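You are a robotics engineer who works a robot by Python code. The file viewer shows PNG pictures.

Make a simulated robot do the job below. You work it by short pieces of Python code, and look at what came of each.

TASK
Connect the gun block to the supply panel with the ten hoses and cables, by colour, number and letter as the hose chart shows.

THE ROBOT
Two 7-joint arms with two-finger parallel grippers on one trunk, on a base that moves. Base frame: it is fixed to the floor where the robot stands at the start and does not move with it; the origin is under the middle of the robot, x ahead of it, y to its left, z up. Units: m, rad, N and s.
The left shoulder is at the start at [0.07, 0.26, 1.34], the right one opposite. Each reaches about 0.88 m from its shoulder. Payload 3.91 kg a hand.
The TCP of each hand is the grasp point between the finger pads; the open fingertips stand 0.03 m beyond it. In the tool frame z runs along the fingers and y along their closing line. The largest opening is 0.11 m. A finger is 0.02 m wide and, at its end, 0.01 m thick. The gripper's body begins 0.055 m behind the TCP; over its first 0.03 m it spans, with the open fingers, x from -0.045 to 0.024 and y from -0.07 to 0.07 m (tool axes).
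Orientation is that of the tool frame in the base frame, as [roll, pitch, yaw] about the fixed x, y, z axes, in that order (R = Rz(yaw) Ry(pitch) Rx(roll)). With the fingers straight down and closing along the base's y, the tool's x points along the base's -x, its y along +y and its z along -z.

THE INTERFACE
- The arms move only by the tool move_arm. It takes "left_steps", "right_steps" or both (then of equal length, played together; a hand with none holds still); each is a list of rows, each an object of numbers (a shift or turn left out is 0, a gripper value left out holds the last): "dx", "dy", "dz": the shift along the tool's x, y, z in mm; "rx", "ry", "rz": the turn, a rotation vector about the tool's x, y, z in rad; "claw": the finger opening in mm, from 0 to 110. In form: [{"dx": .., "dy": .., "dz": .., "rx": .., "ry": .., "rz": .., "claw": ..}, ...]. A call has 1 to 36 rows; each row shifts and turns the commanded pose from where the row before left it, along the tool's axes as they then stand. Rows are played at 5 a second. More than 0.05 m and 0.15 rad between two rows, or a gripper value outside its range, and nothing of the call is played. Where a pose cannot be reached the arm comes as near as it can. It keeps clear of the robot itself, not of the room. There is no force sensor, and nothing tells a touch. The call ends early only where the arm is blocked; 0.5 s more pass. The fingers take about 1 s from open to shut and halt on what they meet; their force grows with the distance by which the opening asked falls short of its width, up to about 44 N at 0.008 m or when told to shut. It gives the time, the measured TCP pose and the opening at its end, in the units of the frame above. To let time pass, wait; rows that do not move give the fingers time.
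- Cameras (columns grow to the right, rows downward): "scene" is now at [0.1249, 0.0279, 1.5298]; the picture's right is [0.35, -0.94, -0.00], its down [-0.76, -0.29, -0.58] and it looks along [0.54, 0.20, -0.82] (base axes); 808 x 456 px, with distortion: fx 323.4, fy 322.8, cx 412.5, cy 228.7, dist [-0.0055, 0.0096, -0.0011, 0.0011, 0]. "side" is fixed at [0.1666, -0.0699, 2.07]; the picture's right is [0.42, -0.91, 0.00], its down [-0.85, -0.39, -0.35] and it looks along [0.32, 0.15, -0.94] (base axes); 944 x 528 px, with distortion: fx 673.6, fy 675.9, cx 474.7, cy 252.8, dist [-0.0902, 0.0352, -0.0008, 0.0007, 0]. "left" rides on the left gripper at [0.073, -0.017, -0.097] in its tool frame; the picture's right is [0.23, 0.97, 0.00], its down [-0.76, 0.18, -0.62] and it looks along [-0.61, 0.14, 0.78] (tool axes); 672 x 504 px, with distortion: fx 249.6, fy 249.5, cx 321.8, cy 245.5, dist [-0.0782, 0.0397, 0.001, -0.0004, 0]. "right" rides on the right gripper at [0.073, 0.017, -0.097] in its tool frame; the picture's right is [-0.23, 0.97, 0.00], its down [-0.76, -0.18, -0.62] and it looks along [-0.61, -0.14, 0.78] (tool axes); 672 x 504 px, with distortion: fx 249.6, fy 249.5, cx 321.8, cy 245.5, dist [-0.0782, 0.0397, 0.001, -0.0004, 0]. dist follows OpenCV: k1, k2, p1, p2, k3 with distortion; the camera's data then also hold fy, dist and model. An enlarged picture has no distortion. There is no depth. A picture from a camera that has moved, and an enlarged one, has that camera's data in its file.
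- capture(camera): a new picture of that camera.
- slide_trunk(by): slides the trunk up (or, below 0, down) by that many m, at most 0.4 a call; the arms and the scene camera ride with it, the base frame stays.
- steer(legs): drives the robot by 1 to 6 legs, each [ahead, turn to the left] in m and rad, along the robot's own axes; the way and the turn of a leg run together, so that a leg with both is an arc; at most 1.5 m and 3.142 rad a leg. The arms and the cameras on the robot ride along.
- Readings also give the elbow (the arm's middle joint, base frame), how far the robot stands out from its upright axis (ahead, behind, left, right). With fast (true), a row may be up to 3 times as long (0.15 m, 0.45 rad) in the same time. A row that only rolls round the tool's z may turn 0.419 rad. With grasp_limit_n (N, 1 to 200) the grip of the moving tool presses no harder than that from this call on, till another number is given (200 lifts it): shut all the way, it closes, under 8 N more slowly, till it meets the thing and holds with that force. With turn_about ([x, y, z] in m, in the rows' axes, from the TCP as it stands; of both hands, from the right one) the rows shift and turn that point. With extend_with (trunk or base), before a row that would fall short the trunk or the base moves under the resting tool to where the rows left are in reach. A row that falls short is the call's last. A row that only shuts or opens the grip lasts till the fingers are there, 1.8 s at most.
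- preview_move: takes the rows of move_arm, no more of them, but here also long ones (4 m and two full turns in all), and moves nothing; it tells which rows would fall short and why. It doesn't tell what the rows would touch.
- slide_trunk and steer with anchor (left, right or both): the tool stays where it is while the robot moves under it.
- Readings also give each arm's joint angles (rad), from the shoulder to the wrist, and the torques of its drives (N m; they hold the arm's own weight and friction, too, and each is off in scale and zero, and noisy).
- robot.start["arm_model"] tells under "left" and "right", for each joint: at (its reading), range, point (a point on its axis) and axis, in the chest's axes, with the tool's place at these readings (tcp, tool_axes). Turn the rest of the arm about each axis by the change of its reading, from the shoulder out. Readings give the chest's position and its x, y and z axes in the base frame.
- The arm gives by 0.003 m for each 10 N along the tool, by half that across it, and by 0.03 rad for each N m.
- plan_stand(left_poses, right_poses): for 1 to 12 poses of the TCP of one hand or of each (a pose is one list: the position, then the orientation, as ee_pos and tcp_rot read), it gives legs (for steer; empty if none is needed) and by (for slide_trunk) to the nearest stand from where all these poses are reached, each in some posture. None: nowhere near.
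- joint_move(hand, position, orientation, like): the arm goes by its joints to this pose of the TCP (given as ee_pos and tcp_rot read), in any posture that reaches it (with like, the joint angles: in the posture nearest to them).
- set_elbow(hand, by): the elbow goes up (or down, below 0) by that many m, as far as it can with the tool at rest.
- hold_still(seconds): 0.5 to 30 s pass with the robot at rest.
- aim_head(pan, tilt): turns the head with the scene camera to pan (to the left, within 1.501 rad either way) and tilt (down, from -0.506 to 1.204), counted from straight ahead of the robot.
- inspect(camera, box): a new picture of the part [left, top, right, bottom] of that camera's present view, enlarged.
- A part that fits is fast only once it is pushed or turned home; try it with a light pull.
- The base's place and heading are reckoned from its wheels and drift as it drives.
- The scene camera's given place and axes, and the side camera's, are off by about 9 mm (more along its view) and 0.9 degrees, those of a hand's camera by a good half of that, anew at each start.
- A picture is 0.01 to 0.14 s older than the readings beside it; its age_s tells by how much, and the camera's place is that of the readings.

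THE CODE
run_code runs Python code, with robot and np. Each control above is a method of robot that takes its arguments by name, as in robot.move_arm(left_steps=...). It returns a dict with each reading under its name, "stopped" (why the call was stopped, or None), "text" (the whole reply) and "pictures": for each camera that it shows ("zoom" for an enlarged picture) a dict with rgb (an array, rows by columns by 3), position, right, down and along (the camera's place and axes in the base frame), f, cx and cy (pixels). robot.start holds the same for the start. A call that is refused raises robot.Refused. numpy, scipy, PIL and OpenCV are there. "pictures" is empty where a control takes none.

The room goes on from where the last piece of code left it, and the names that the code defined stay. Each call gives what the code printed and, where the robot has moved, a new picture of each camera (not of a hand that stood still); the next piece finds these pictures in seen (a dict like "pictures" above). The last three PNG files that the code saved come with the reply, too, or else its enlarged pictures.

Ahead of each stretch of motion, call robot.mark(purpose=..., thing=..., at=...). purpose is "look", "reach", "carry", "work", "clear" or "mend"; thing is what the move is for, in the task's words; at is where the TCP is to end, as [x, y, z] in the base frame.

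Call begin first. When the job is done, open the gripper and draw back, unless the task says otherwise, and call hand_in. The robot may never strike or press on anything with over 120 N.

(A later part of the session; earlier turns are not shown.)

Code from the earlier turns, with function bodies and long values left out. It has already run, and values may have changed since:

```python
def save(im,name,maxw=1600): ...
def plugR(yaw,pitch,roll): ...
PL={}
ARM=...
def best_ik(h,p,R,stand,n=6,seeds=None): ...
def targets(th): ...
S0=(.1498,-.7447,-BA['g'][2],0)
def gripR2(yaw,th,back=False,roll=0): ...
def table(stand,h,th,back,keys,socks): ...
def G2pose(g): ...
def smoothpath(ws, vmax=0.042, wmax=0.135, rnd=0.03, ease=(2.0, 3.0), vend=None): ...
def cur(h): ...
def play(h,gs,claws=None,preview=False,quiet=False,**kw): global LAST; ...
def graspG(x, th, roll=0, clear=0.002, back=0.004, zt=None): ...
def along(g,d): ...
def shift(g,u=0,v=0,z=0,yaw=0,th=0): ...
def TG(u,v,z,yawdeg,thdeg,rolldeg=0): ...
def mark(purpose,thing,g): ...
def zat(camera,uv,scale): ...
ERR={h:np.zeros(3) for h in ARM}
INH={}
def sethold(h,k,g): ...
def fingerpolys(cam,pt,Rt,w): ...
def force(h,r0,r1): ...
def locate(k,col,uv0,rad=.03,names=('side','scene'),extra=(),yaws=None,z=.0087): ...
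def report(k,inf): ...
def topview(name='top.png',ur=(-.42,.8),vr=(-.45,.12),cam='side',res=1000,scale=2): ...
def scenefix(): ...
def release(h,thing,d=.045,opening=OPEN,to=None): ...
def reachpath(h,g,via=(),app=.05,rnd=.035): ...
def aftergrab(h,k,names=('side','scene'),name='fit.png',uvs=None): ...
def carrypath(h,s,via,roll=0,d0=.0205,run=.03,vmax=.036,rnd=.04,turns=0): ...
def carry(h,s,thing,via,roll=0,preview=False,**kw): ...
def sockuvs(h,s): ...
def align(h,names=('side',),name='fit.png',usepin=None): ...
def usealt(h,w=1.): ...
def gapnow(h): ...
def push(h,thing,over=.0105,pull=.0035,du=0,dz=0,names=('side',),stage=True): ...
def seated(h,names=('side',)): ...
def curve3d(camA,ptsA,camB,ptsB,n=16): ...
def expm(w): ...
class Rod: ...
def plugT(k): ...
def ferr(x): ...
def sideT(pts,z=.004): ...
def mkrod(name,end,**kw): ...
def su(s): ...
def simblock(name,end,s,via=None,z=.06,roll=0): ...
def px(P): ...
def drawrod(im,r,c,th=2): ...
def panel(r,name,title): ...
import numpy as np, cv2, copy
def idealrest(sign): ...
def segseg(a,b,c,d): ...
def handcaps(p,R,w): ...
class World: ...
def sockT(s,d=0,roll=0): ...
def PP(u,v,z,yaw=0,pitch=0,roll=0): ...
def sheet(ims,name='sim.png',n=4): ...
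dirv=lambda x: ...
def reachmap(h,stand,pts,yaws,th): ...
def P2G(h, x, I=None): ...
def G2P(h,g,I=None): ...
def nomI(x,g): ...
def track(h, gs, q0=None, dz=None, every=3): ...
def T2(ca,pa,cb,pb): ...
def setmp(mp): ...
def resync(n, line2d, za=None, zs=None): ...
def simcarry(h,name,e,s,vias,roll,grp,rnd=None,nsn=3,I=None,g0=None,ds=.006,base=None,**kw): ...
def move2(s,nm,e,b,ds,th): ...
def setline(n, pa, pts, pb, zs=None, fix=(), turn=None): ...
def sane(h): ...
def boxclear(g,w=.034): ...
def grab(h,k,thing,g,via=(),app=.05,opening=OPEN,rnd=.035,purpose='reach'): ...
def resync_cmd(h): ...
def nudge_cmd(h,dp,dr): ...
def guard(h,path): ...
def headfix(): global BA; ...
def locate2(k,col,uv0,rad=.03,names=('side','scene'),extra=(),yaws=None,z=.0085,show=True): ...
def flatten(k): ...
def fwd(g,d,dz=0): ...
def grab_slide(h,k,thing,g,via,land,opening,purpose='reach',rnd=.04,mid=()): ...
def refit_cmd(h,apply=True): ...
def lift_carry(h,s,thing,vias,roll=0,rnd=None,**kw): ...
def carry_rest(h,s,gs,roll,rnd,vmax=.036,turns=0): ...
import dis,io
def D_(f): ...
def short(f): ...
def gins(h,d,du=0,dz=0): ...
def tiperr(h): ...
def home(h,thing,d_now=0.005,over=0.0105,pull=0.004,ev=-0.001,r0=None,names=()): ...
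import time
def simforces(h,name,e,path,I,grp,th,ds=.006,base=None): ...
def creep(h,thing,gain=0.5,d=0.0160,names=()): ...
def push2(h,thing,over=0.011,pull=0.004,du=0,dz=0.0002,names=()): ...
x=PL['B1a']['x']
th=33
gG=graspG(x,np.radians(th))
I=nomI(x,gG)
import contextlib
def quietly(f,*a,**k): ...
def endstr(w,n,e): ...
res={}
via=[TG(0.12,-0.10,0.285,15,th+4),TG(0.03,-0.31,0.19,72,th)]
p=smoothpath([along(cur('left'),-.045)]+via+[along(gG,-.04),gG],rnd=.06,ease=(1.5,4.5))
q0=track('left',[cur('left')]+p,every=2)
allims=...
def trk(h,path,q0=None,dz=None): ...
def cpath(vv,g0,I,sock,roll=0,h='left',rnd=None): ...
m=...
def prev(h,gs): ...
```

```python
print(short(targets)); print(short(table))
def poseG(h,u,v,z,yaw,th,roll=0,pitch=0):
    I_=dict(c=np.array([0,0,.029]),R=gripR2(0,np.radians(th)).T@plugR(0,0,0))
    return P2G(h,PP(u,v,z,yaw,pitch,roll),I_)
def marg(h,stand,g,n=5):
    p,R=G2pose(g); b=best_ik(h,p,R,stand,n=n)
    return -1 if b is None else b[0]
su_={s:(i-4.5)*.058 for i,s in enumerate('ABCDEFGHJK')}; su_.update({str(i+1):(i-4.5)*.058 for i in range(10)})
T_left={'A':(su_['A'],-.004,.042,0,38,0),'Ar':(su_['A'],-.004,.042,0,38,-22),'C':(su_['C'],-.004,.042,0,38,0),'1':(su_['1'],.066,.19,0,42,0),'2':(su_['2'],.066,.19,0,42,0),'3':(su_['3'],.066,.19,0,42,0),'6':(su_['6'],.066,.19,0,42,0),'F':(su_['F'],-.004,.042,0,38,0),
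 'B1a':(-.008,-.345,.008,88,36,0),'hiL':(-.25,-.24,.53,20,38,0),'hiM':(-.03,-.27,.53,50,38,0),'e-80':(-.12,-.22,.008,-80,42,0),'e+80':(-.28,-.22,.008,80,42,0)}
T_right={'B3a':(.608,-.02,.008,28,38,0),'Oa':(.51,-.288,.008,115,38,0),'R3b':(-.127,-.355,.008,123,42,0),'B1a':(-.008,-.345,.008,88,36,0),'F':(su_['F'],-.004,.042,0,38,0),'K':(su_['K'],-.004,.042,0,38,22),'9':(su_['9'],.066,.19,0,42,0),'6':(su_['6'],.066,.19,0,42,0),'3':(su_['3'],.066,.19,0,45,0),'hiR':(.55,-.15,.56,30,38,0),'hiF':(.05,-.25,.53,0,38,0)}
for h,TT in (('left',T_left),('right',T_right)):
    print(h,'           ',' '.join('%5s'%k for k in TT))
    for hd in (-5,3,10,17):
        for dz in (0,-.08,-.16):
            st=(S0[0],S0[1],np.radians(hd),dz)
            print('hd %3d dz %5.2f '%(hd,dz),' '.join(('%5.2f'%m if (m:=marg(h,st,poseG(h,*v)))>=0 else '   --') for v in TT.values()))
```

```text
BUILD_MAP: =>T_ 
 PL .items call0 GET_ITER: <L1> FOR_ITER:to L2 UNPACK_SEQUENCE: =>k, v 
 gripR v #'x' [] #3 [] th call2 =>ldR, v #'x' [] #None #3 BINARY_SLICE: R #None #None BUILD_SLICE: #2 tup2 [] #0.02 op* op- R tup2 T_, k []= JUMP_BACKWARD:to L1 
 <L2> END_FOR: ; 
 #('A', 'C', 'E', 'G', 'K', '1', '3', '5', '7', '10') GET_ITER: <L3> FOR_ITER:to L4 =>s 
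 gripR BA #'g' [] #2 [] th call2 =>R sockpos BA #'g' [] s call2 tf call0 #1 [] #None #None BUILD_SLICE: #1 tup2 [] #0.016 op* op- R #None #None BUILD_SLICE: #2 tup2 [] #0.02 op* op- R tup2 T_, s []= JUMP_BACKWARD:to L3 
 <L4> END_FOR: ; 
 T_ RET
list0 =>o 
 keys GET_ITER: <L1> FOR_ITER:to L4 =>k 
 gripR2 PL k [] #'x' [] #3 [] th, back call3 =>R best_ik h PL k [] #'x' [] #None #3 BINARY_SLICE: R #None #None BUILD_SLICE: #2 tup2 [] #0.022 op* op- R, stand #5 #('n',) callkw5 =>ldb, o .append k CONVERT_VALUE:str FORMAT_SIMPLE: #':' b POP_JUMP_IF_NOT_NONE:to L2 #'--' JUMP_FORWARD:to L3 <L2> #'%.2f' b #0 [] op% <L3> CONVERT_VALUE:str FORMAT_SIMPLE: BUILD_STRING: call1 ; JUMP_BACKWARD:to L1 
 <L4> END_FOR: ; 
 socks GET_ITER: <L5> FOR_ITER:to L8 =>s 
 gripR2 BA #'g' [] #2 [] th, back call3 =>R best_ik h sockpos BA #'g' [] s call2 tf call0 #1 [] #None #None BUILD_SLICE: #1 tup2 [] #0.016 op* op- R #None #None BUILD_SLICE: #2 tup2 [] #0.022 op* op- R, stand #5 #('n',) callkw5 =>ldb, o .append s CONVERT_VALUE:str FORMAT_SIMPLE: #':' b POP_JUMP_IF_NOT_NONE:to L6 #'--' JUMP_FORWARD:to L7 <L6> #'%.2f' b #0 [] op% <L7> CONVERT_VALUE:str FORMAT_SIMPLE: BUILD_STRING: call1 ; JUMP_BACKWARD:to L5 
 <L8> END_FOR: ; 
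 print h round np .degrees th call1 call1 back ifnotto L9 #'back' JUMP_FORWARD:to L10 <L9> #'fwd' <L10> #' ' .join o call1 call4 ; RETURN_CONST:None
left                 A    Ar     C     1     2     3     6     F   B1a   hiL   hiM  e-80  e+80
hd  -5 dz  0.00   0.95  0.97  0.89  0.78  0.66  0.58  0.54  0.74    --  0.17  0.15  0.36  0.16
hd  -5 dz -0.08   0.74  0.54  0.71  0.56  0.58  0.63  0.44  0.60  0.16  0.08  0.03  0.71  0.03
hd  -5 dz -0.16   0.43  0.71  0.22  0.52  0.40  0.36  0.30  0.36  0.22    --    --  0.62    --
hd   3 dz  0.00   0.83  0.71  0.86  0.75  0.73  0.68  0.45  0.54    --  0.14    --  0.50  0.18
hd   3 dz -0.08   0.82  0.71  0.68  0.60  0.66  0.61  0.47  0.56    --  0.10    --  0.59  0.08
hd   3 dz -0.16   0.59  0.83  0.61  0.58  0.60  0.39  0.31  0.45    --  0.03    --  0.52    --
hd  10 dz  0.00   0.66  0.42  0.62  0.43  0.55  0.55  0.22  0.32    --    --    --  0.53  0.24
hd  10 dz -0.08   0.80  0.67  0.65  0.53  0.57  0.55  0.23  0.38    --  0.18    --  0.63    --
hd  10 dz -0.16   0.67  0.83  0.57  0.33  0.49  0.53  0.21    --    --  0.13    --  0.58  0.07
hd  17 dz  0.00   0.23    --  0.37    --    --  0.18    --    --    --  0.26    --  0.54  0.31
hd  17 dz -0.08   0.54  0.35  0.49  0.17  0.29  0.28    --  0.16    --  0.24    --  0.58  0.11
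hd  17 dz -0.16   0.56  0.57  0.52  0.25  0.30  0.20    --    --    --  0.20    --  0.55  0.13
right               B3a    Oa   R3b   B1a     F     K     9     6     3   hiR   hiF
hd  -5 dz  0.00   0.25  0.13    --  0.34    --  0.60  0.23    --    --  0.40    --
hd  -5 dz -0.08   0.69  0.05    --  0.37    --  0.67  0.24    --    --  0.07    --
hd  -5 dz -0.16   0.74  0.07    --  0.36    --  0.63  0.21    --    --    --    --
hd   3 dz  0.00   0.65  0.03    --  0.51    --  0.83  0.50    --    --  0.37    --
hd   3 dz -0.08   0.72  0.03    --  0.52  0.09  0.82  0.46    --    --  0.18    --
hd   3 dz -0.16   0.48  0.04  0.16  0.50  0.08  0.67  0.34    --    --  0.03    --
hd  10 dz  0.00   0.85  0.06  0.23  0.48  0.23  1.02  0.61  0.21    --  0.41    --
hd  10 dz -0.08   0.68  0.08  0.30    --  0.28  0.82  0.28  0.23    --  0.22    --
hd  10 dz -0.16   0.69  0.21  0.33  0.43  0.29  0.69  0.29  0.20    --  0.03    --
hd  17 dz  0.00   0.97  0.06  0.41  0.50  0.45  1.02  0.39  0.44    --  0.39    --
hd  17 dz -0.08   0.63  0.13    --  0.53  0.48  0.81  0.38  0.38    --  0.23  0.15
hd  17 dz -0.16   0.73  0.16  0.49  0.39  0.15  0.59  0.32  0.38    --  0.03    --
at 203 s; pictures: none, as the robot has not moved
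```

```python
for z in (0.53,0.6):
 for v in (-0.17,-0.12,-0.06):
  for pit in (0,20,40):
    out=[]
    for yw in (-25,0,25):
        vv=[PP(-0.005,-0.335,0.08,85),PP(0.04,v-.06,z-.08,35,pit*.7,0),PP(-0.05,v,z,yw,pit,0),PP(-0.25,v,z,yw,pit,0),PP(-0.265,-0.12,0.2,4),PP(-0.261,-0.075,0.055,0)]
        path=cpath(vv,gG,I,'A')
        out+=['%d/%s'%trk('left',path,q0,dz=dz)[:2] for dz in (0,.085)]
    print(z,v,pit,out)
```

```text
0.53 -0.17 0 ['9/5:0.03', '6/4:0.03', '10/!1:0.03', '6/5:0.03', '9/1:0.03', '8/!3:0.03']
0.53 -0.17 20 ['10/4:0.03', '9/!3:0.03', '13/4:0.03', '12/!3:0.03', '10/!1:0.03', '12/4:0.03']
0.53 -0.17 40 ['10/!3:0.03', '11/!3:0.03', '10/!3:0.03', '11/!3:0.03', '11/3:0.03', '12/!3:0.03']
0.53 -0.12 0 ['8/5:0.03', '5/5:0.03', '8/!1:0.03', '5/5:0.03', '10/3:0.03', '6/3:0.03']
0.53 -0.12 20 ['4/5:0.03', '3/!3:0.03', '8/5:0.03', '4/4:0.03', '9/3:0.03', '8/3:0.03']
0.53 -0.12 40 ['6/!3:0.03', '6/3:0.03', '7/!3:0.03', '8/3:0.03', '10/3:0.03', '11/3:0.03']
0.53 -0.06 0 ['5/5:0.03', '0/5:0.03', '5/5:0.03', '0/5:0.03', '7/3:0.03', '0/5:0.03']
0.53 -0.06 20 ['0/5:0.03', '0/3:0.05', '5/5:0.03', '0/3:0.04', '7/3:0.03', '3/3:0.03']
0.53 -0.06 40 ['0/3:0.03', '6/3:0.03', '0/3:0.03', '6/3:0.03', '13/3:0.03', '12/3:0.03']
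0.6 -0.17 0 ['13/1:0.03', '9/5:0.03', '13/1:0.03', '9/!1:0.03', '13/1:0.03', '10/1:0.03']
0.6 -0.17 20 ['12/1:0.03', '10/!3:0.03', '14/1:0.03', '14/!3:0.03', '14/1:0.03', '7/3:0.03']
0.6 -0.17 40 ['7/!1:0.03', '9/4:0.03', '7/!1:0.03', '10/3:0.03', '11/1:0.03', '13/4:0.03']
0.6 -0.12 0 ['11/!1:0.03', '8/5:0.03', '11/1:0.03', '9/!1:0.03', '12/3:0.03', '9/!3:0.03']
0.6 -0.12 20 ['10/5:0.03', '3/5:0.03', '11/1:0.03', '8/!1:0.03', '11/1:0.03', '9/3:0.03']
0.6 -0.12 40 ['2/!1:0.03', '6/!3:0.03', '6/1:0.03', '7/3:0.03', '12/3:0.03', '11/3:0.03']
0.6 -0.06 0 ['7/5:0.03', '0/5:0.03', '9/5:0.03', '0/5:0.03', '11/3:0.03', '5/3:0.03']
0.6 -0.06 20 ['5/5:0.03', '0/5:0.04', '8/!1:0.03', '3/5:0.03', '10/3:0.03', '6/3:0.03']
0.6 -0.06 40 ['0/3:0.03', '0/3:0.03', '1/3:0.03', '0/3:0.03', '14/3:0.03', '12/3:0.03']
at 203 s; pictures: none, as the robot has not moved
```

```python
import os
print(os.cpu_count())
rng2=np.random.default_rng(1)
feas=[]
t=time.time()
while time.time()-t<50:
    a=(rng2.uniform(0.0,0.16),rng2.uniform(-0.26,-0.12),rng2.uniform(.28,.48),rng2.uniform(-10,50),rng2.choice([0,15]))
    b=(rng2.uniform(-0.32,-0.22),rng2.uniform(-0.2,-0.08),rng2.uniform(.2,.42),rng2.uniform(-40,20),0)
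    vv=[PP(-0.005,-0.335,0.08,85),PP(*a),PP(*b),PP(-0.261,-0.08,0.06,0)]
    bad,m,q=trk('left',cpath(vv,gG,I,'A'),q0)
    if bad==0 and float(m[2:])>=0.05: feas.append((a,b,m))
print(len(feas))
for f in feas[:40]: print(np.round(f[0],2),np.round(f[1],2),f[2])
```

```text
2
18
[ 0.08 -0.13  0.31 46.92  0.  ] [-0.28 -0.1   0.29 -7.02  0.  ] 3:0.07
[ 0.13 -0.13  0.31 18.93  0.  ] [-0.28 -0.13  0.21  0.41  0.  ] 3:0.10
[ 0.14 -0.17  0.44 10.51 15.  ] [ -0.3   -0.08   0.25 -24.59   0.  ] 4:0.07
[ 0.13 -0.22  0.43 21.54  0.  ] [ -0.31  -0.08   0.29 -22.29   0.  ] 5:0.07
[ 0.1  -0.16  0.38  8.54  0.  ] [-0.28 -0.09  0.24 19.29  0.  ] 3:0.10
[ 0.09 -0.15  0.47 42.41 15.  ] [ -0.24  -0.12   0.29 -38.47   0.  ] 3:0.08
[ 0.03 -0.16  0.3   8.76  0.  ] [ -0.29  -0.11   0.28 -34.77   0.  ] 3:0.09
[ 0.15 -0.12  0.29 39.59 15.  ] [-0.23 -0.09  0.36  0.54  0.  ] 3:0.05
[ 0.15 -0.12  0.42 42.32  0.  ] [-0.25 -0.09  0.21  9.25  0.  ] 3:0.08
[ 0.03 -0.13  0.44 17.75 15.  ] [ -0.22  -0.15   0.25 -14.52   0.  ] 4:0.07
[ 0.08 -0.22  0.34 34.49  0.  ] [-0.23 -0.1   0.28  2.58  0.  ] 3:0.07
[ 0.05 -0.17  0.35 38.65  0.  ] [-0.27 -0.1   0.3  -3.94  0.  ] 5:0.06
[ 0.14 -0.14  0.39 34.18 15.  ] [ -0.25  -0.1    0.26 -26.24   0.  ] 3:0.08
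[ 0.12 -0.13  0.33 24.07  0.  ] [ -0.28  -0.11   0.23 -17.69   0.  ] 3:0.10
[ 0.08 -0.13  0.32 -1.78 15.  ] [ -0.28  -0.14   0.28 -10.96   0.  ] 3:0.05
[ 0.14 -0.21  0.38 37.24  0.  ] [-0.25 -0.09  0.31  2.15  0.  ] 5:0.08
[ 0.14 -0.15  0.37 47.35  0.  ] [ -0.23  -0.15   0.29 -30.9    0.  ] 3:0.10
[ 0.09 -0.14  0.29 29.49  0.  ] [-0.3  -0.1   0.22  3.9   0.  ] 3:0.10
at 203 s; pictures: none, as the robot has not moved
```

```python
t=time.time(); allims=[]; res={}
for i,(a,b,m) in enumerate(feas):
    vv=[PP(-0.005,-0.335,0.08,85),PP(*a),PP(*b),PP(-0.261,-0.08,0.06,0)]
    w_,ims,path=quietly(simcarry,'left','B1',0,'A',vv,0,['B1','R1','R2','R3'],I=I,g0=gG,nsn=1,ds=.008); res[i]=(w_,path); allims.append(ims[-1][:ims[-1].shape[0]*6//10])
    print(i,np.round(a,2),np.round(b,2),endstr(w_,'B1',1),endstr(w_,'R3',1),'%.1f'%w_.maxf,'%.0f'%(time.time()-t))
    if time.time()-t>150: break
sheet(allims)
```

```text
0 [ 0.08 -0.13  0.31 46.92  0.  ] [-0.28 -0.1   0.29 -7.02  0.  ] ( -69 -306  15) yaw -111 pit   2 (-143 -360   9) yaw  130 pit   2 0.5 8
1 [ 0.13 -0.13  0.31 18.93  0.  ] [-0.28 -0.13  0.21  0.41  0.  ] (-107 -323  15) yaw -118 pit   9 (-142 -359   9) yaw  128 pit   5 0.5 16
2 [ 0.14 -0.17  0.44 10.51 15.  ] [ -0.3   -0.08   0.25 -24.59   0.  ] ( -42 -276  15) yaw -103 pit   3 (-148 -361   8) yaw  134 pit   1 0.5 27
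3 [ 0.13 -0.22  0.43 21.54  0.  ] [ -0.31  -0.08   0.29 -22.29   0.  ] ( -59 -283  14) yaw -105 pit   5 (-150 -360   8) yaw  133 pit   1 0.5 36
4 [ 0.1  -0.16  0.38  8.54  0.  ] [-0.28 -0.09  0.24 19.29  0.  ] ( -51 -313   9) yaw -110 pit  -2 (-143 -360   8) yaw  132 pit   2 0.5 45
5 [ 0.09 -0.15  0.47 42.41 15.  ] [ -0.24  -0.12   0.29 -38.47   0.  ] ( -27 -270  15) yaw -101 pit   1 (-147 -362   8) yaw  133 pit   1 0.5 53
6 [ 0.03 -0.16  0.3   8.76  0.  ] [ -0.29  -0.11   0.28 -34.77   0.  ] (-109 -333  16) yaw -119 pit   1 (-154 -354   9) yaw  126 pit   5 0.5 61
7 [ 0.15 -0.12  0.29 39.59 15.  ] [-0.23 -0.09  0.36  0.54  0.  ] ( -41 -281  14) yaw -104 pit   4 (-144 -361   8) yaw  131 pit   1 0.5 71
8 [ 0.15 -0.12  0.42 42.32  0.  ] [-0.25 -0.09  0.21  9.25  0.  ] (  30 -253   9) yaw  -96 pit  -2 (-144 -362   8) yaw  134 pit   0 0.5 80
9 [ 0.03 -0.13  0.44 17.75 15.  ] [ -0.22  -0.15   0.25 -14.52   0.  ] ( -46 -304   9) yaw -108 pit  -4 (-143 -360   8) yaw  131 pit   1 0.5 87
10 [ 0.08 -0.22  0.34 34.49  0.  ] [-0.23 -0.1   0.28  2.58  0.  ] ( -67 -332   9) yaw -116 pit  -3 (-143 -360   9) yaw  130 pit   3 0.5 94
11 [ 0.05 -0.17  0.35 38.65  0.  ] [-0.27 -0.1   0.3  -3.94  0.  ] ( -80 -318  15) yaw -114 pit   1 (-144 -359   9) yaw  129 pit   3 0.5 101
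12 [ 0.14 -0.14  0.39 34.18 15.  ] [ -0.25  -0.1    0.26 -26.24   0.  ] ( -29 -274  14) yaw -102 pit   2 (-144 -362   8) yaw  132 pit   1 0.5 109
13 [ 0.12 -0.13  0.33 24.07  0.  ] [ -0.28  -0.11   0.23 -17.69   0.  ] ( -61 -312  10) yaw -111 pit  -4 (-144 -359   9) yaw  131 pit   2 0.5 115
14 [ 0.08 -0.13  0.32 -1.78 15.  ] [ -0.28  -0.14   0.28 -10.96   0.  ] ( -96 -343  11) yaw -120 pit  -7 (-145 -358   9) yaw  128 pit   5 0.5 123
15 [ 0.14 -0.21  0.38 37.24  0.  ] [-0.25 -0.09  0.31  2.15  0.  ] ( -30 -292   9) yaw -106 pit  -4 (-143 -361   8) yaw  131 pit   1 0.5 132
16 [ 0.14 -0.15  0.37 47.35  0.  ] [ -0.23  -0.15   0.29 -30.9    0.  ] ( -31 -282  14) yaw -104 pit   0 (-144 -361   8) yaw  132 pit   1 0.5 141
17 [ 0.09 -0.14  0.29 29.49  0.  ] [-0.3  -0.1   0.22  3.9   0.  ] (-111 -372  13) yaw -128 pit -13 (-143 -360   8) yaw  128 pit   1 0.5 148
at 203 s; pictures: sim.png
```

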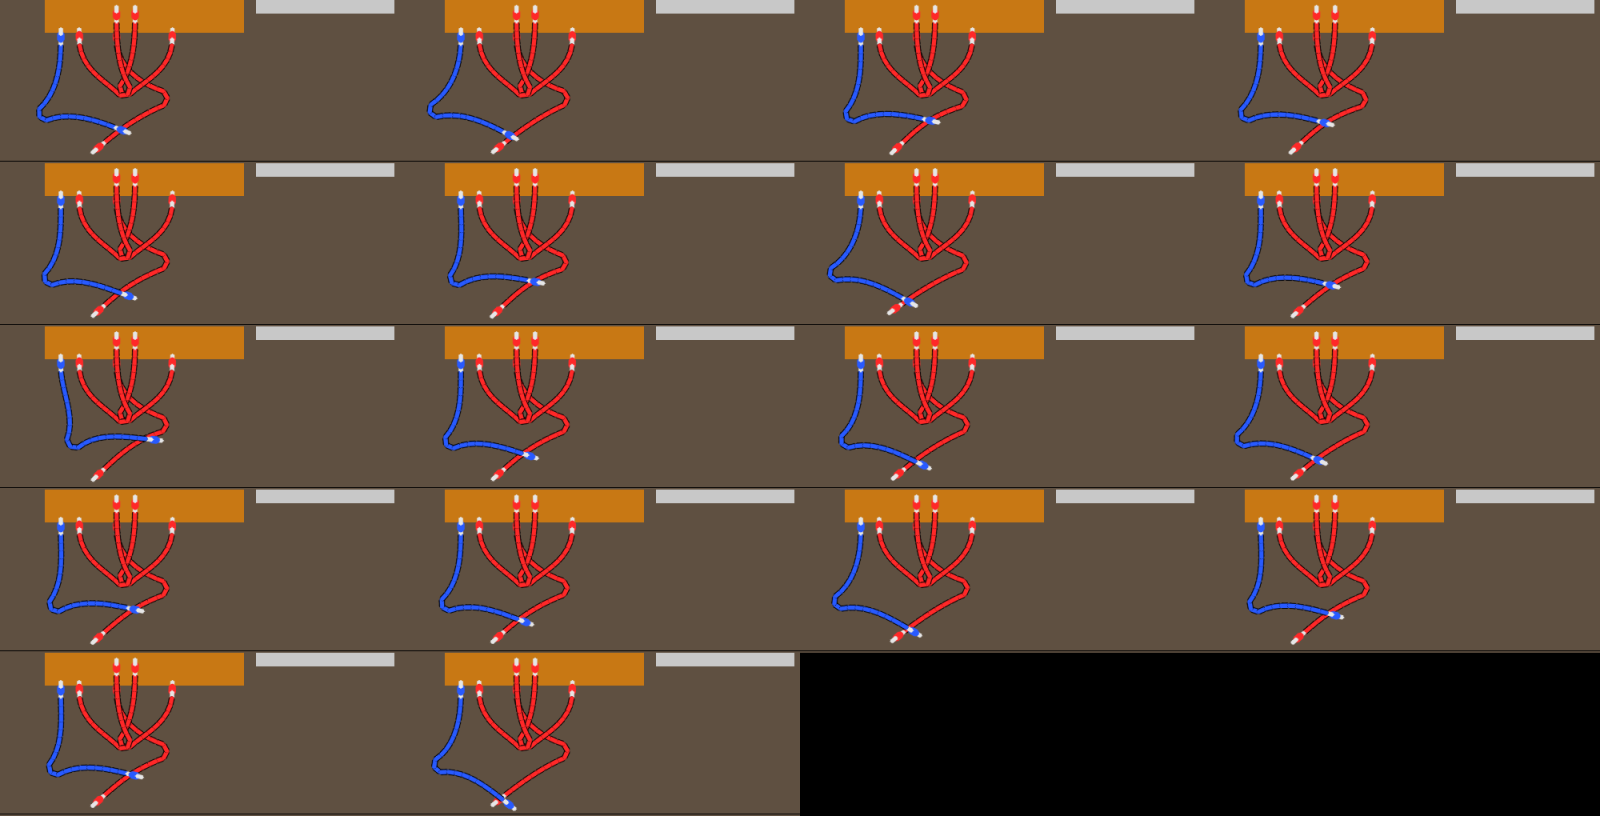

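```python
allims=[]
for a,b in (((0.15,-0.14,0.42,42,0),(-0.25,-0.10,0.215,5,0)),((0.18,-0.17,0.42,40,0),(-0.24,-0.11,0.21,0,0))):
    vv=[PP(-0.005,-0.335,0.08,85),PP(*a),PP(*b),PP(-0.261,-0.08,0.06,0)]
    w_,ims,path=quietly(simcarry,'left','B1',0,'A',vv,0,['B1','R1','R2','R3','G1','G2'],I=I,g0=gG,nsn=7,ds=.008); allims+=ims
    print(endstr(w_,'B1',1),endstr(w_,'R3',1),'%.1f'%w_.maxf,trk('left',path,q0)[:2],len(path), prev('left',p[::2]+[gG]+path)[:200])
sheet(allims)
```

```text
(  19 -259   9) yaw  -97 pit  -2 (-143 -362   8) yaw  134 pit   0 0.5 (0, '3:0.08') 34 every row is in reach
(  12 -263   9) yaw  -97 pit  -2 (-144 -362   8) yaw  134 pit   0 0.5 (0, '3:0.10') 35 every row is in reach
at 203 s; pictures: scene, side, sim.png
```

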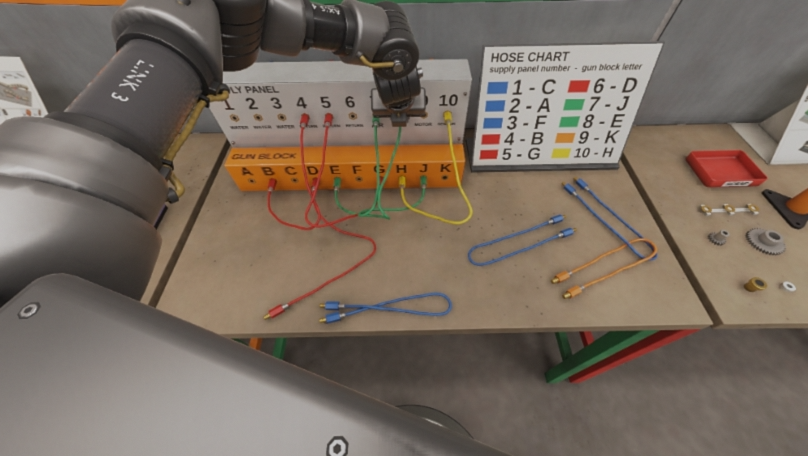

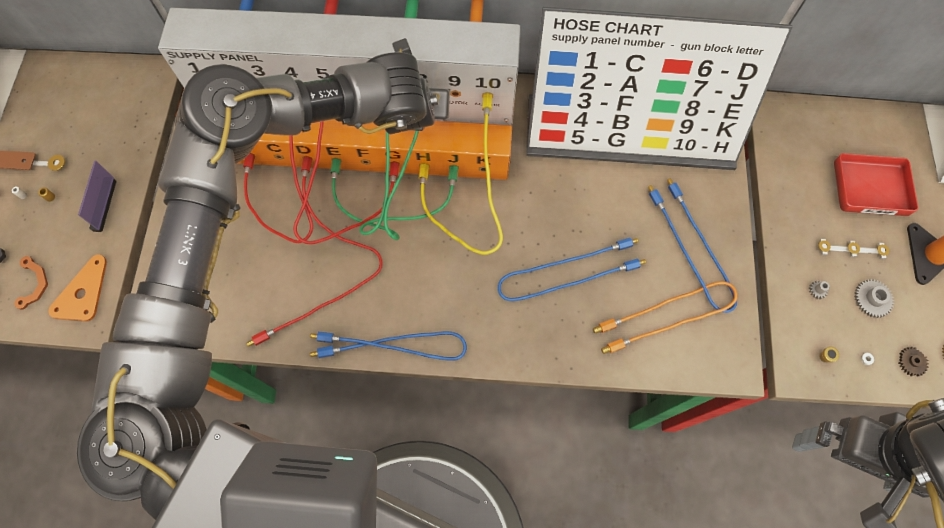

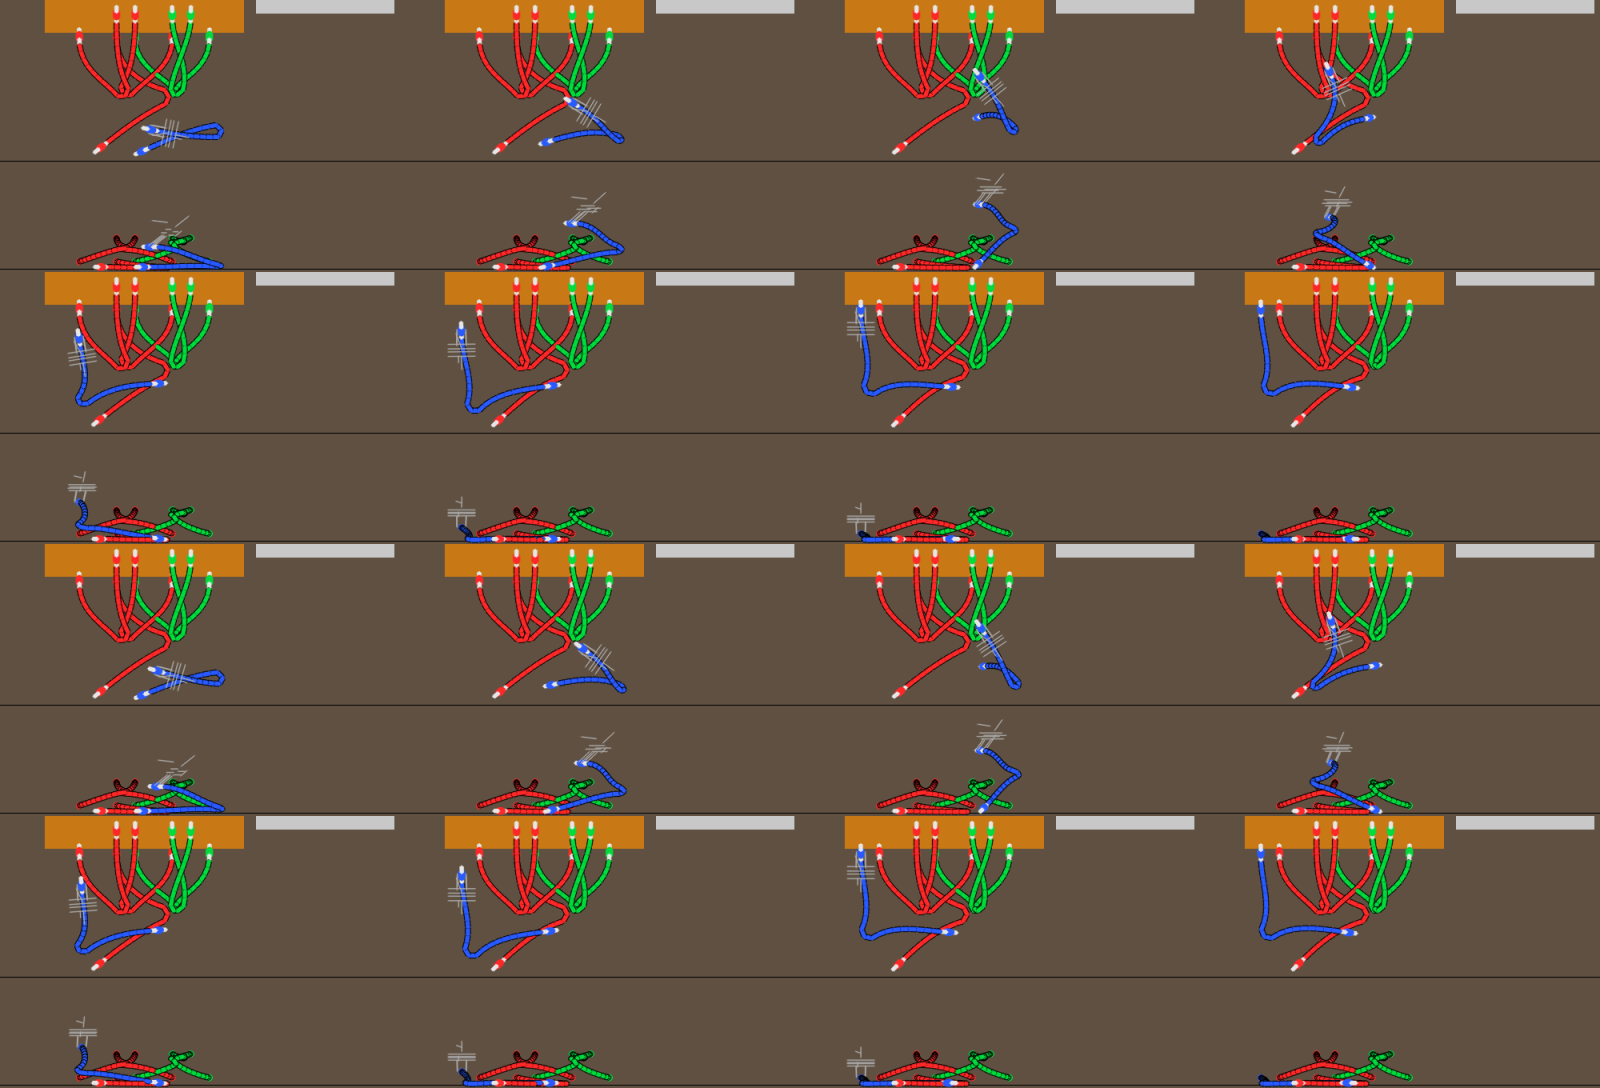

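```python
release('left','green hose end in socket 8',d=.045,opening=30)
z=zat('left',(330,190),4); save(z['rgb'],'z.png')
refit_cmd('left')
gG=graspG(x,np.radians(33))
print(grab_slide('left','B1a','blue hose, first plug',gG,via,fwd(gG,.022,.001),25,rnd=.06))
aftergrab('left','B1a')
```

```text
cmd offset 15 [-0.3 -0.2 -0. ] [-0.1 -0.3  0.8]
  margins 5:0.35 5:0.11 5:0.12 5:0.18 3:0.11 3:0.06 3:0.08 3:0.10 3:0.11
left t=210.2 stopped None err(table mm) [-1.5  2.1 -0.3] rot mrad [-1.3  0.1 -1.4] grip 17.3 q [ 1.46  0.1  -2.49  1.97 -1.22 -0.11  2.19]
0.0173
  view L63 [] 2 marks
  true-cmd [-1.1  1.5 -1.1] [-3.5  0.9 -0.9]
  in-hand shift(table mm) [ 0.02  0.04 -0.15] deg [ 0.  -0.5  0.8] y_tool 0.04 n 55 med 0.149 inl 0.55 sd [0.35 0.95 0.28] [0.4 0.8 2.8]
  in tool: c [-1.2   0.04 26.65] tilt to axis 33.5 pad below axis 7.6 skew -0.0 grip 17.3
at 210 s; pictures: scene, left, side, z.png, fit.png
```

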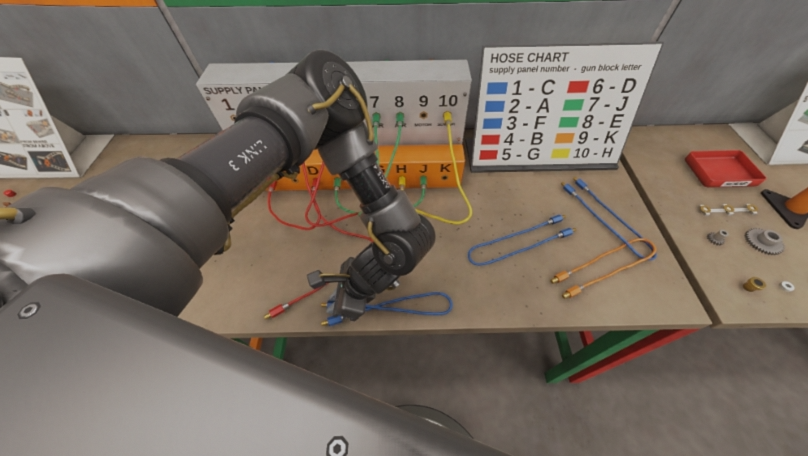

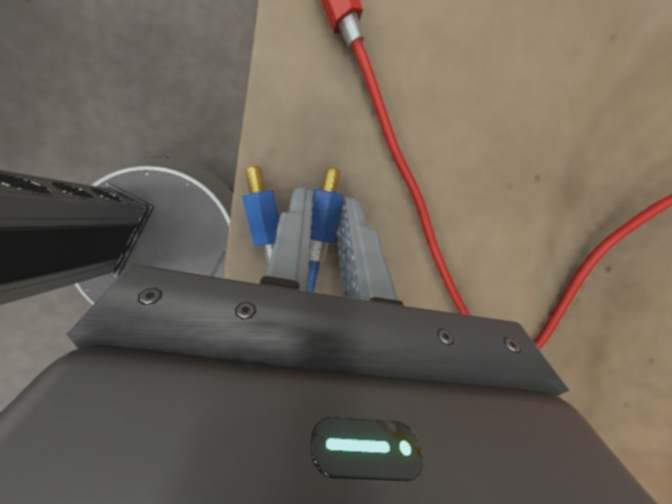

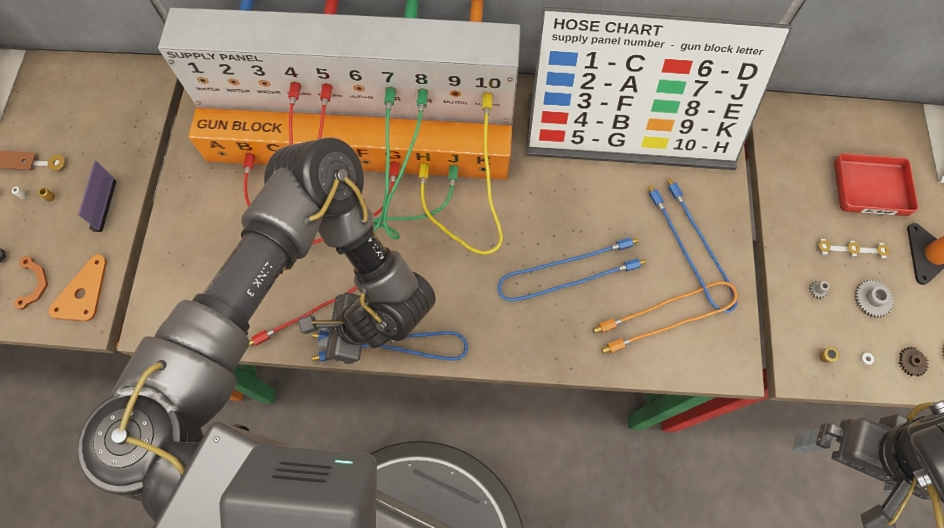

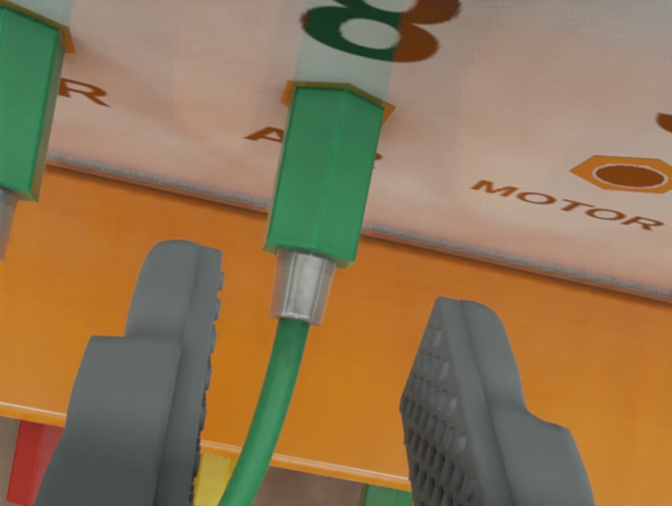

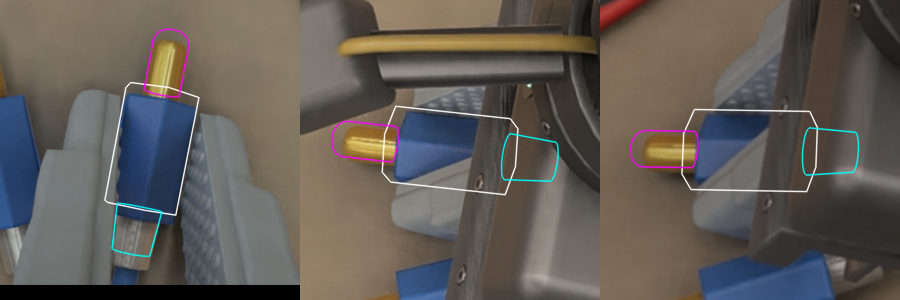

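```python
x0=PL['B1a']['x'].copy()
d=np.array([np.cos(x0[3]),np.sin(x0[3]),0])
PL['B1a']['x'][:3]=x0[:3]-0.003*d
sethold('left','B1a',gG)
aftergrab('left','B1a')
print(short(fingerpolys))
```

```text
view L64 [] 2 marks
  true-cmd [-1.1  1.5 -1.1] [-3.5  0.9 -0.9]
  in-hand shift(table mm) [-0.57  0.01 -0.24] deg [-0.1 -0.7  0.7] y_tool -0.01 n 127 med 0.192 inl 0.57 sd [0.08 0.07 0.26] [0.2 0.5 2.1]
  in tool: c [-3.3  -0.01 25.4 ] tilt to axis 33.7 pad below axis 7.5 skew 0.1 grip 17.3
list0 =>out 
 #(-1, 1) GET_ITER: <L1> FOR_ITER:to L8 =>s 
 np .array #(-0.0102, 0.0102) GET_ITER: LOAD_FAST_AND_CLEAR:x LOAD_FAST_AND_CLEAR:y LOAD_FAST_AND_CLEAR:z list0 GET_ITER: <L2> FOR_ITER:to L7 =>ldx, w #2 op/ #0.0004 op- w #2 op/ #0.011 op+ tup2 GET_ITER: GET_ITER: <L3> FOR_ITER:to L6 =>y #(-0.05, 0.0302) GET_ITER: GET_ITER: <L4> FOR_ITER:to L5 =>ldz, x s, y op* z list3 LIST_APPEND: JUMP_BACKWARD:to L4 <L5> END_FOR: ; JUMP_BACKWARD:to L3 <L6> END_FOR: ; JUMP_BACKWARD:to L2 <L7> END_FOR: ; =>z =>y =>x call1 =>P proj cam, pt P, Rt .T op@ op+ call2 =>lduv, out .append uv hull uv call1 [] call1 ; JUMP_BACKWARD:to L1 
 <L8> END_FOR: ; 
 out RET ; =>z =>y =>x RERAISE:
at 210 s; pictures: fit.png
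```

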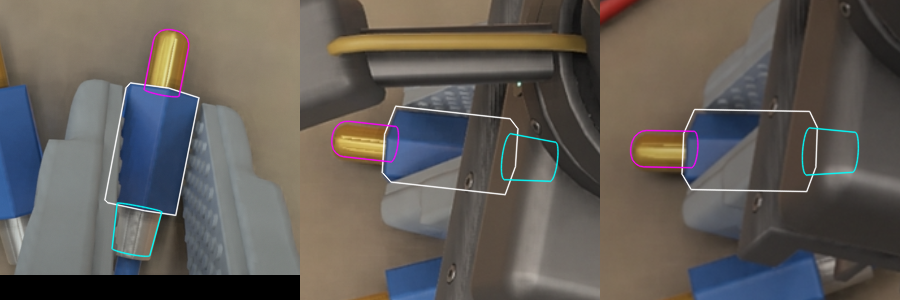

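```python
g0=cur('left'); g1=fwd(g0,-.005,0.0003)
mark('mend','blue hose, first plug: grip 5 mm farther back',g1)
pt_,Rt_=G2pose(g0)
cW=pt_+ERR['left']+Rt_@INH['left']['c']
PL['B1a']['x'][:2]=cW[:2]
play('left',[g0,fwd(g0,-.003,.0003),g1,g1],[24,None,None,0])
sethold('left','B1a',g1)
aftergrab('left','B1a')
```

```text
left t=212.1 stopped None err(table mm) [ 0.7 -0.6  0.3] rot mrad [-1.3  1.1 -0.4] grip 17.3 q [ 1.46  0.09 -2.48  1.96 -1.22 -0.1   2.19]
  view L65 [] 2 marks
  true-cmd [ 0.3 -0.2 -0.2] [-2.5  1.8 -0.9]
  in-hand shift(table mm) [ 0.65  0.43 -0.24] deg [-0.4  0.2 -0.9] y_tool 0.45 n 157 med 0.107 inl 0.75 sd [0.09 0.08 0.21] [0.3 0.5 1.1]
  in tool: c [ 0.94  0.45 29.53] tilt to axis 32.8 pad below axis 6.3 skew 0.4 grip 17.3
at 212 s; pictures: scene, left, side, fit.png
```

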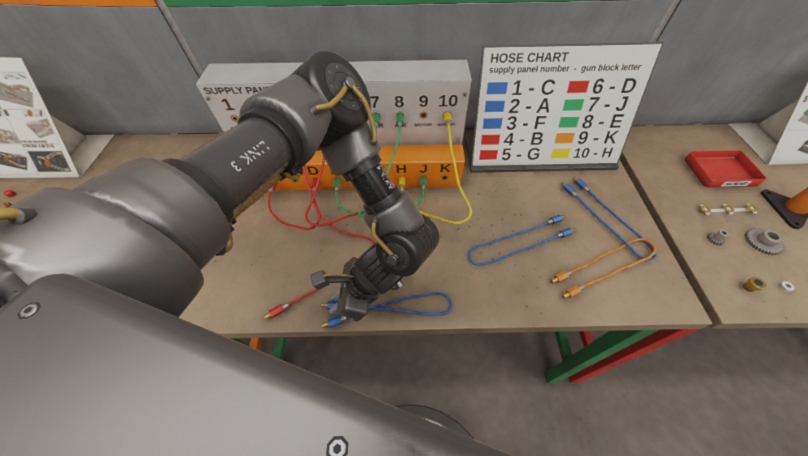

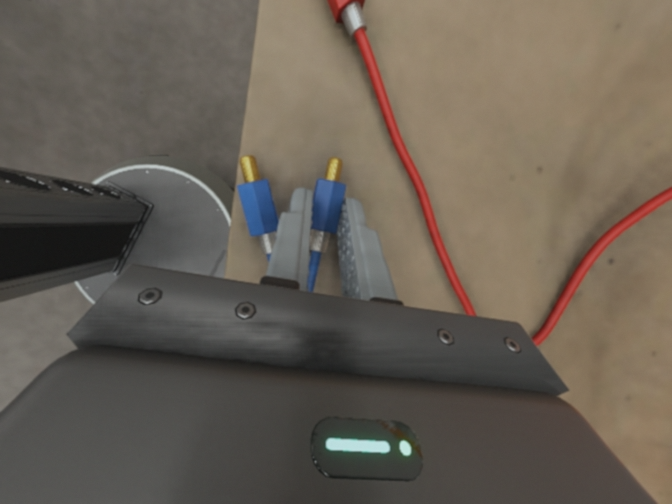

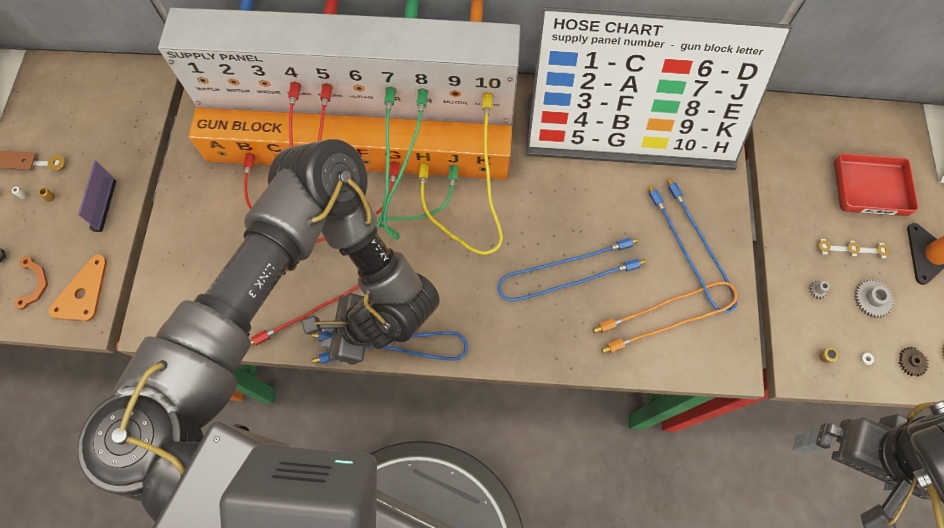

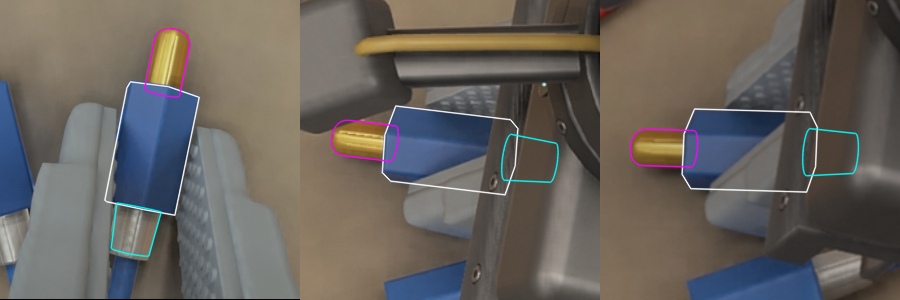

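```python
vv=[PP(0.0,-0.333,0.08,85),PP(0.15,-0.14,0.42,42,0),PP(-0.25,-0.10,0.215,5,0),PP(-0.261,-0.08,0.06,0)]
ok=lift_carry('left','A','blue hose to block socket A',vv,0,[.05,.07,.06,.04])
print(ok)
if ok: align('left',names=()); print(tiperr('left')*1000)
```

```text
margins 3:0.10 3:0.14 3:0.18 5:0.20 5:0.20 3:0.18 3:0.10 3:0.07 3:0.12 3:0.20 3:0.15 3:0.24 3:0.35
left t=220.1 stopped None err(table mm) [ 0.2  0.3 -0. ] rot mrad [ 0.8 -2.2 -0.8] grip 16.9 q [ 1.4   1.28 -2.15  1.52 -0.34 -0.33 -1.04]
True
  view L66 ['A'] 2 marks
  true-cmd [-0.7  0.2 -1.1] [ 1.4 -2.3 -2. ]
  tip-socket u -0.62 z -1.07, face gap 20.24, yaw -0.1 pitch 0.1
  in-hand shift(table mm) [0.17 0.01 0.05] deg [-0.3  0.1  0.7] y_tool 0.63 n 22 med 0.023 inl 0.95 sd [0.1  0.14 0.28] [0.4 0.7 1.6]
  tip-socket u -0.30 z -0.98, face gap 20.23, yaw -0.4 pitch 0.2
[0.76462122 1.13341954]
at 220 s; pictures: scene, left, side, fit.png
```

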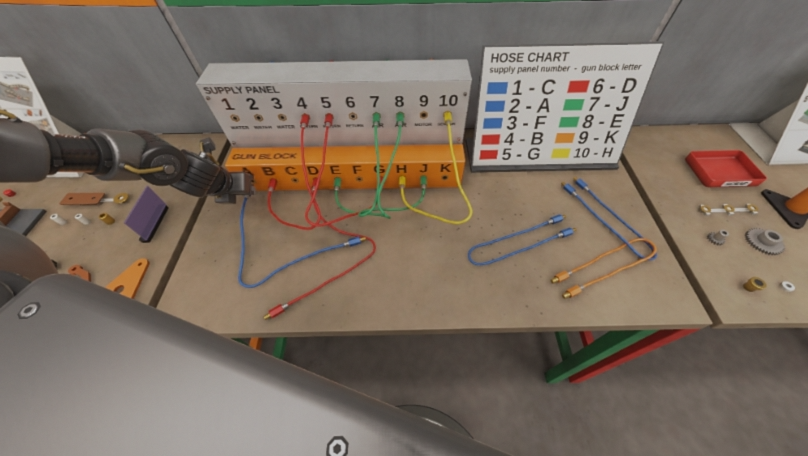

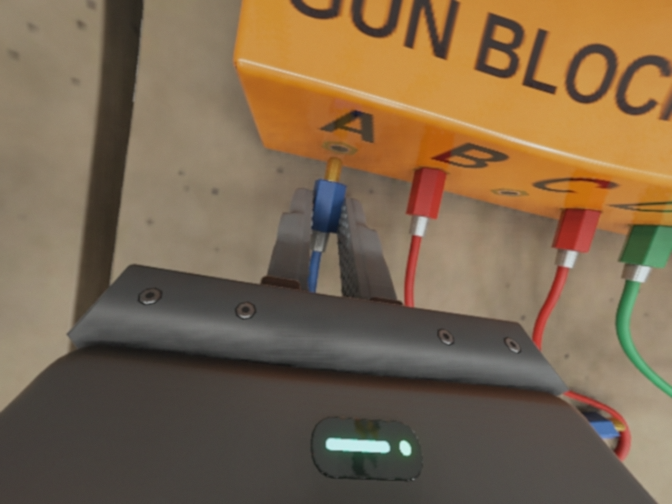

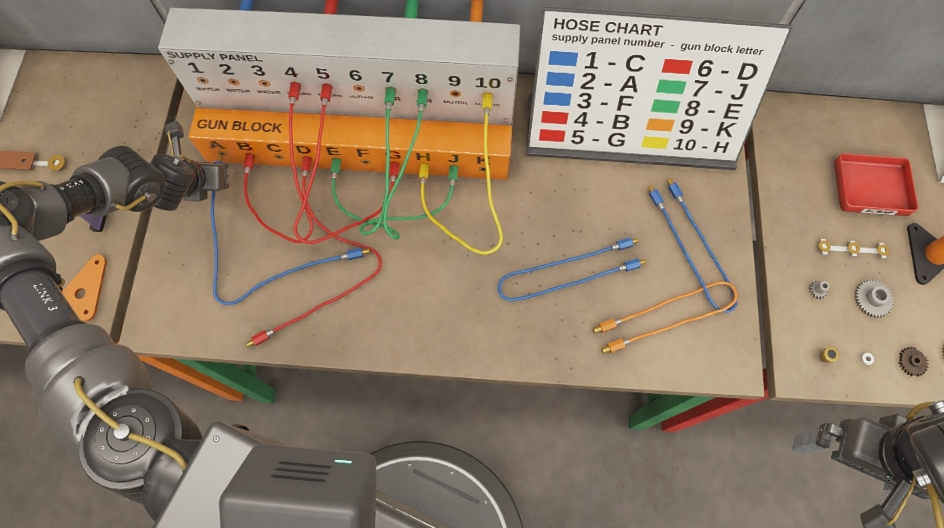

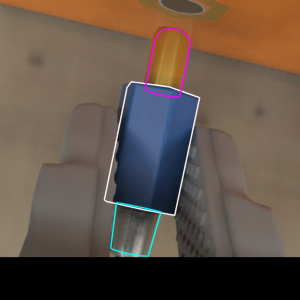

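```python
usealt('left',.5)
creep('left','blue hose into block socket A',gain=.8)
```

```text
view L67 [] 1 marks
  true-cmd [ 1.3 -0.   0.2] [4.1 2.6 2.3]
  tip-socket u 1.62 z 1.12, face gap 16.13, yaw 0.2 pitch 0.2
  in-hand shift(table mm) [0.04 0.02 0.05] deg [-0.3  0.1  0.7] y_tool 0.58 n 22 med 0.025 inl 0.95 sd [0.1  0.13 0.28] [0.4 0.7 1.6]
  tip-socket u 1.80 z 1.20, face gap 16.11, yaw -0.0 pitch 0.2
  next correction [-1.93 -1.  ]
at 221 s; pictures: scene, left, side, fit.png
```

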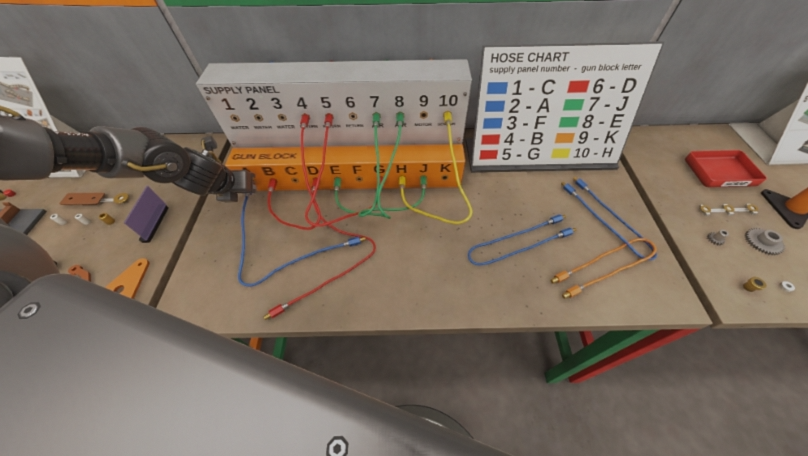

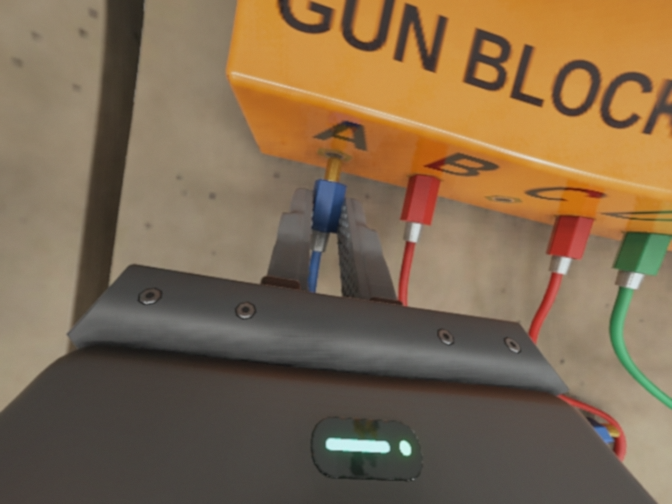

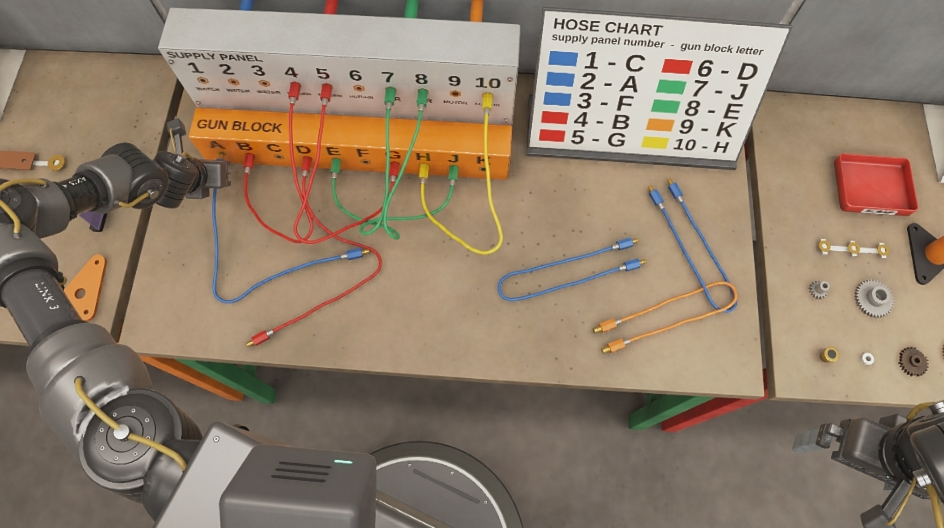

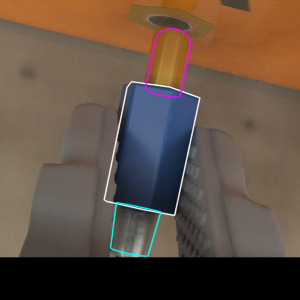

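```python
e=tiperr('left')
print(push2('left','blue hose into block socket A',du=-.42*e[0],dz=-.45*e[1]))
```

```text
entered: gap 6.5
  pressed: gap 0.1 force [-3.8 15.5  4.6]
  pulled: gap 0.6 force [-1.2 -4.   0.4]
  view L68 [] 1 marks
  true-cmd [ 0.8  4.1 -1.3] [ 0.2 -2.5 -4.2]
  in-hand shift(table mm) [0.02 0.05 0.14] deg [-0.4  0.1  0.5] y_tool 0.56 n 21 med 0.025 inl 1.00 sd [0.13 0.16 0.44] [0.5 1.1 1.7]
  tip-socket u 0.93 z -1.09, face gap -0.08, yaw -0.8 pitch -0.1
True
at 225 s; pictures: scene, left, side, seat.png
```

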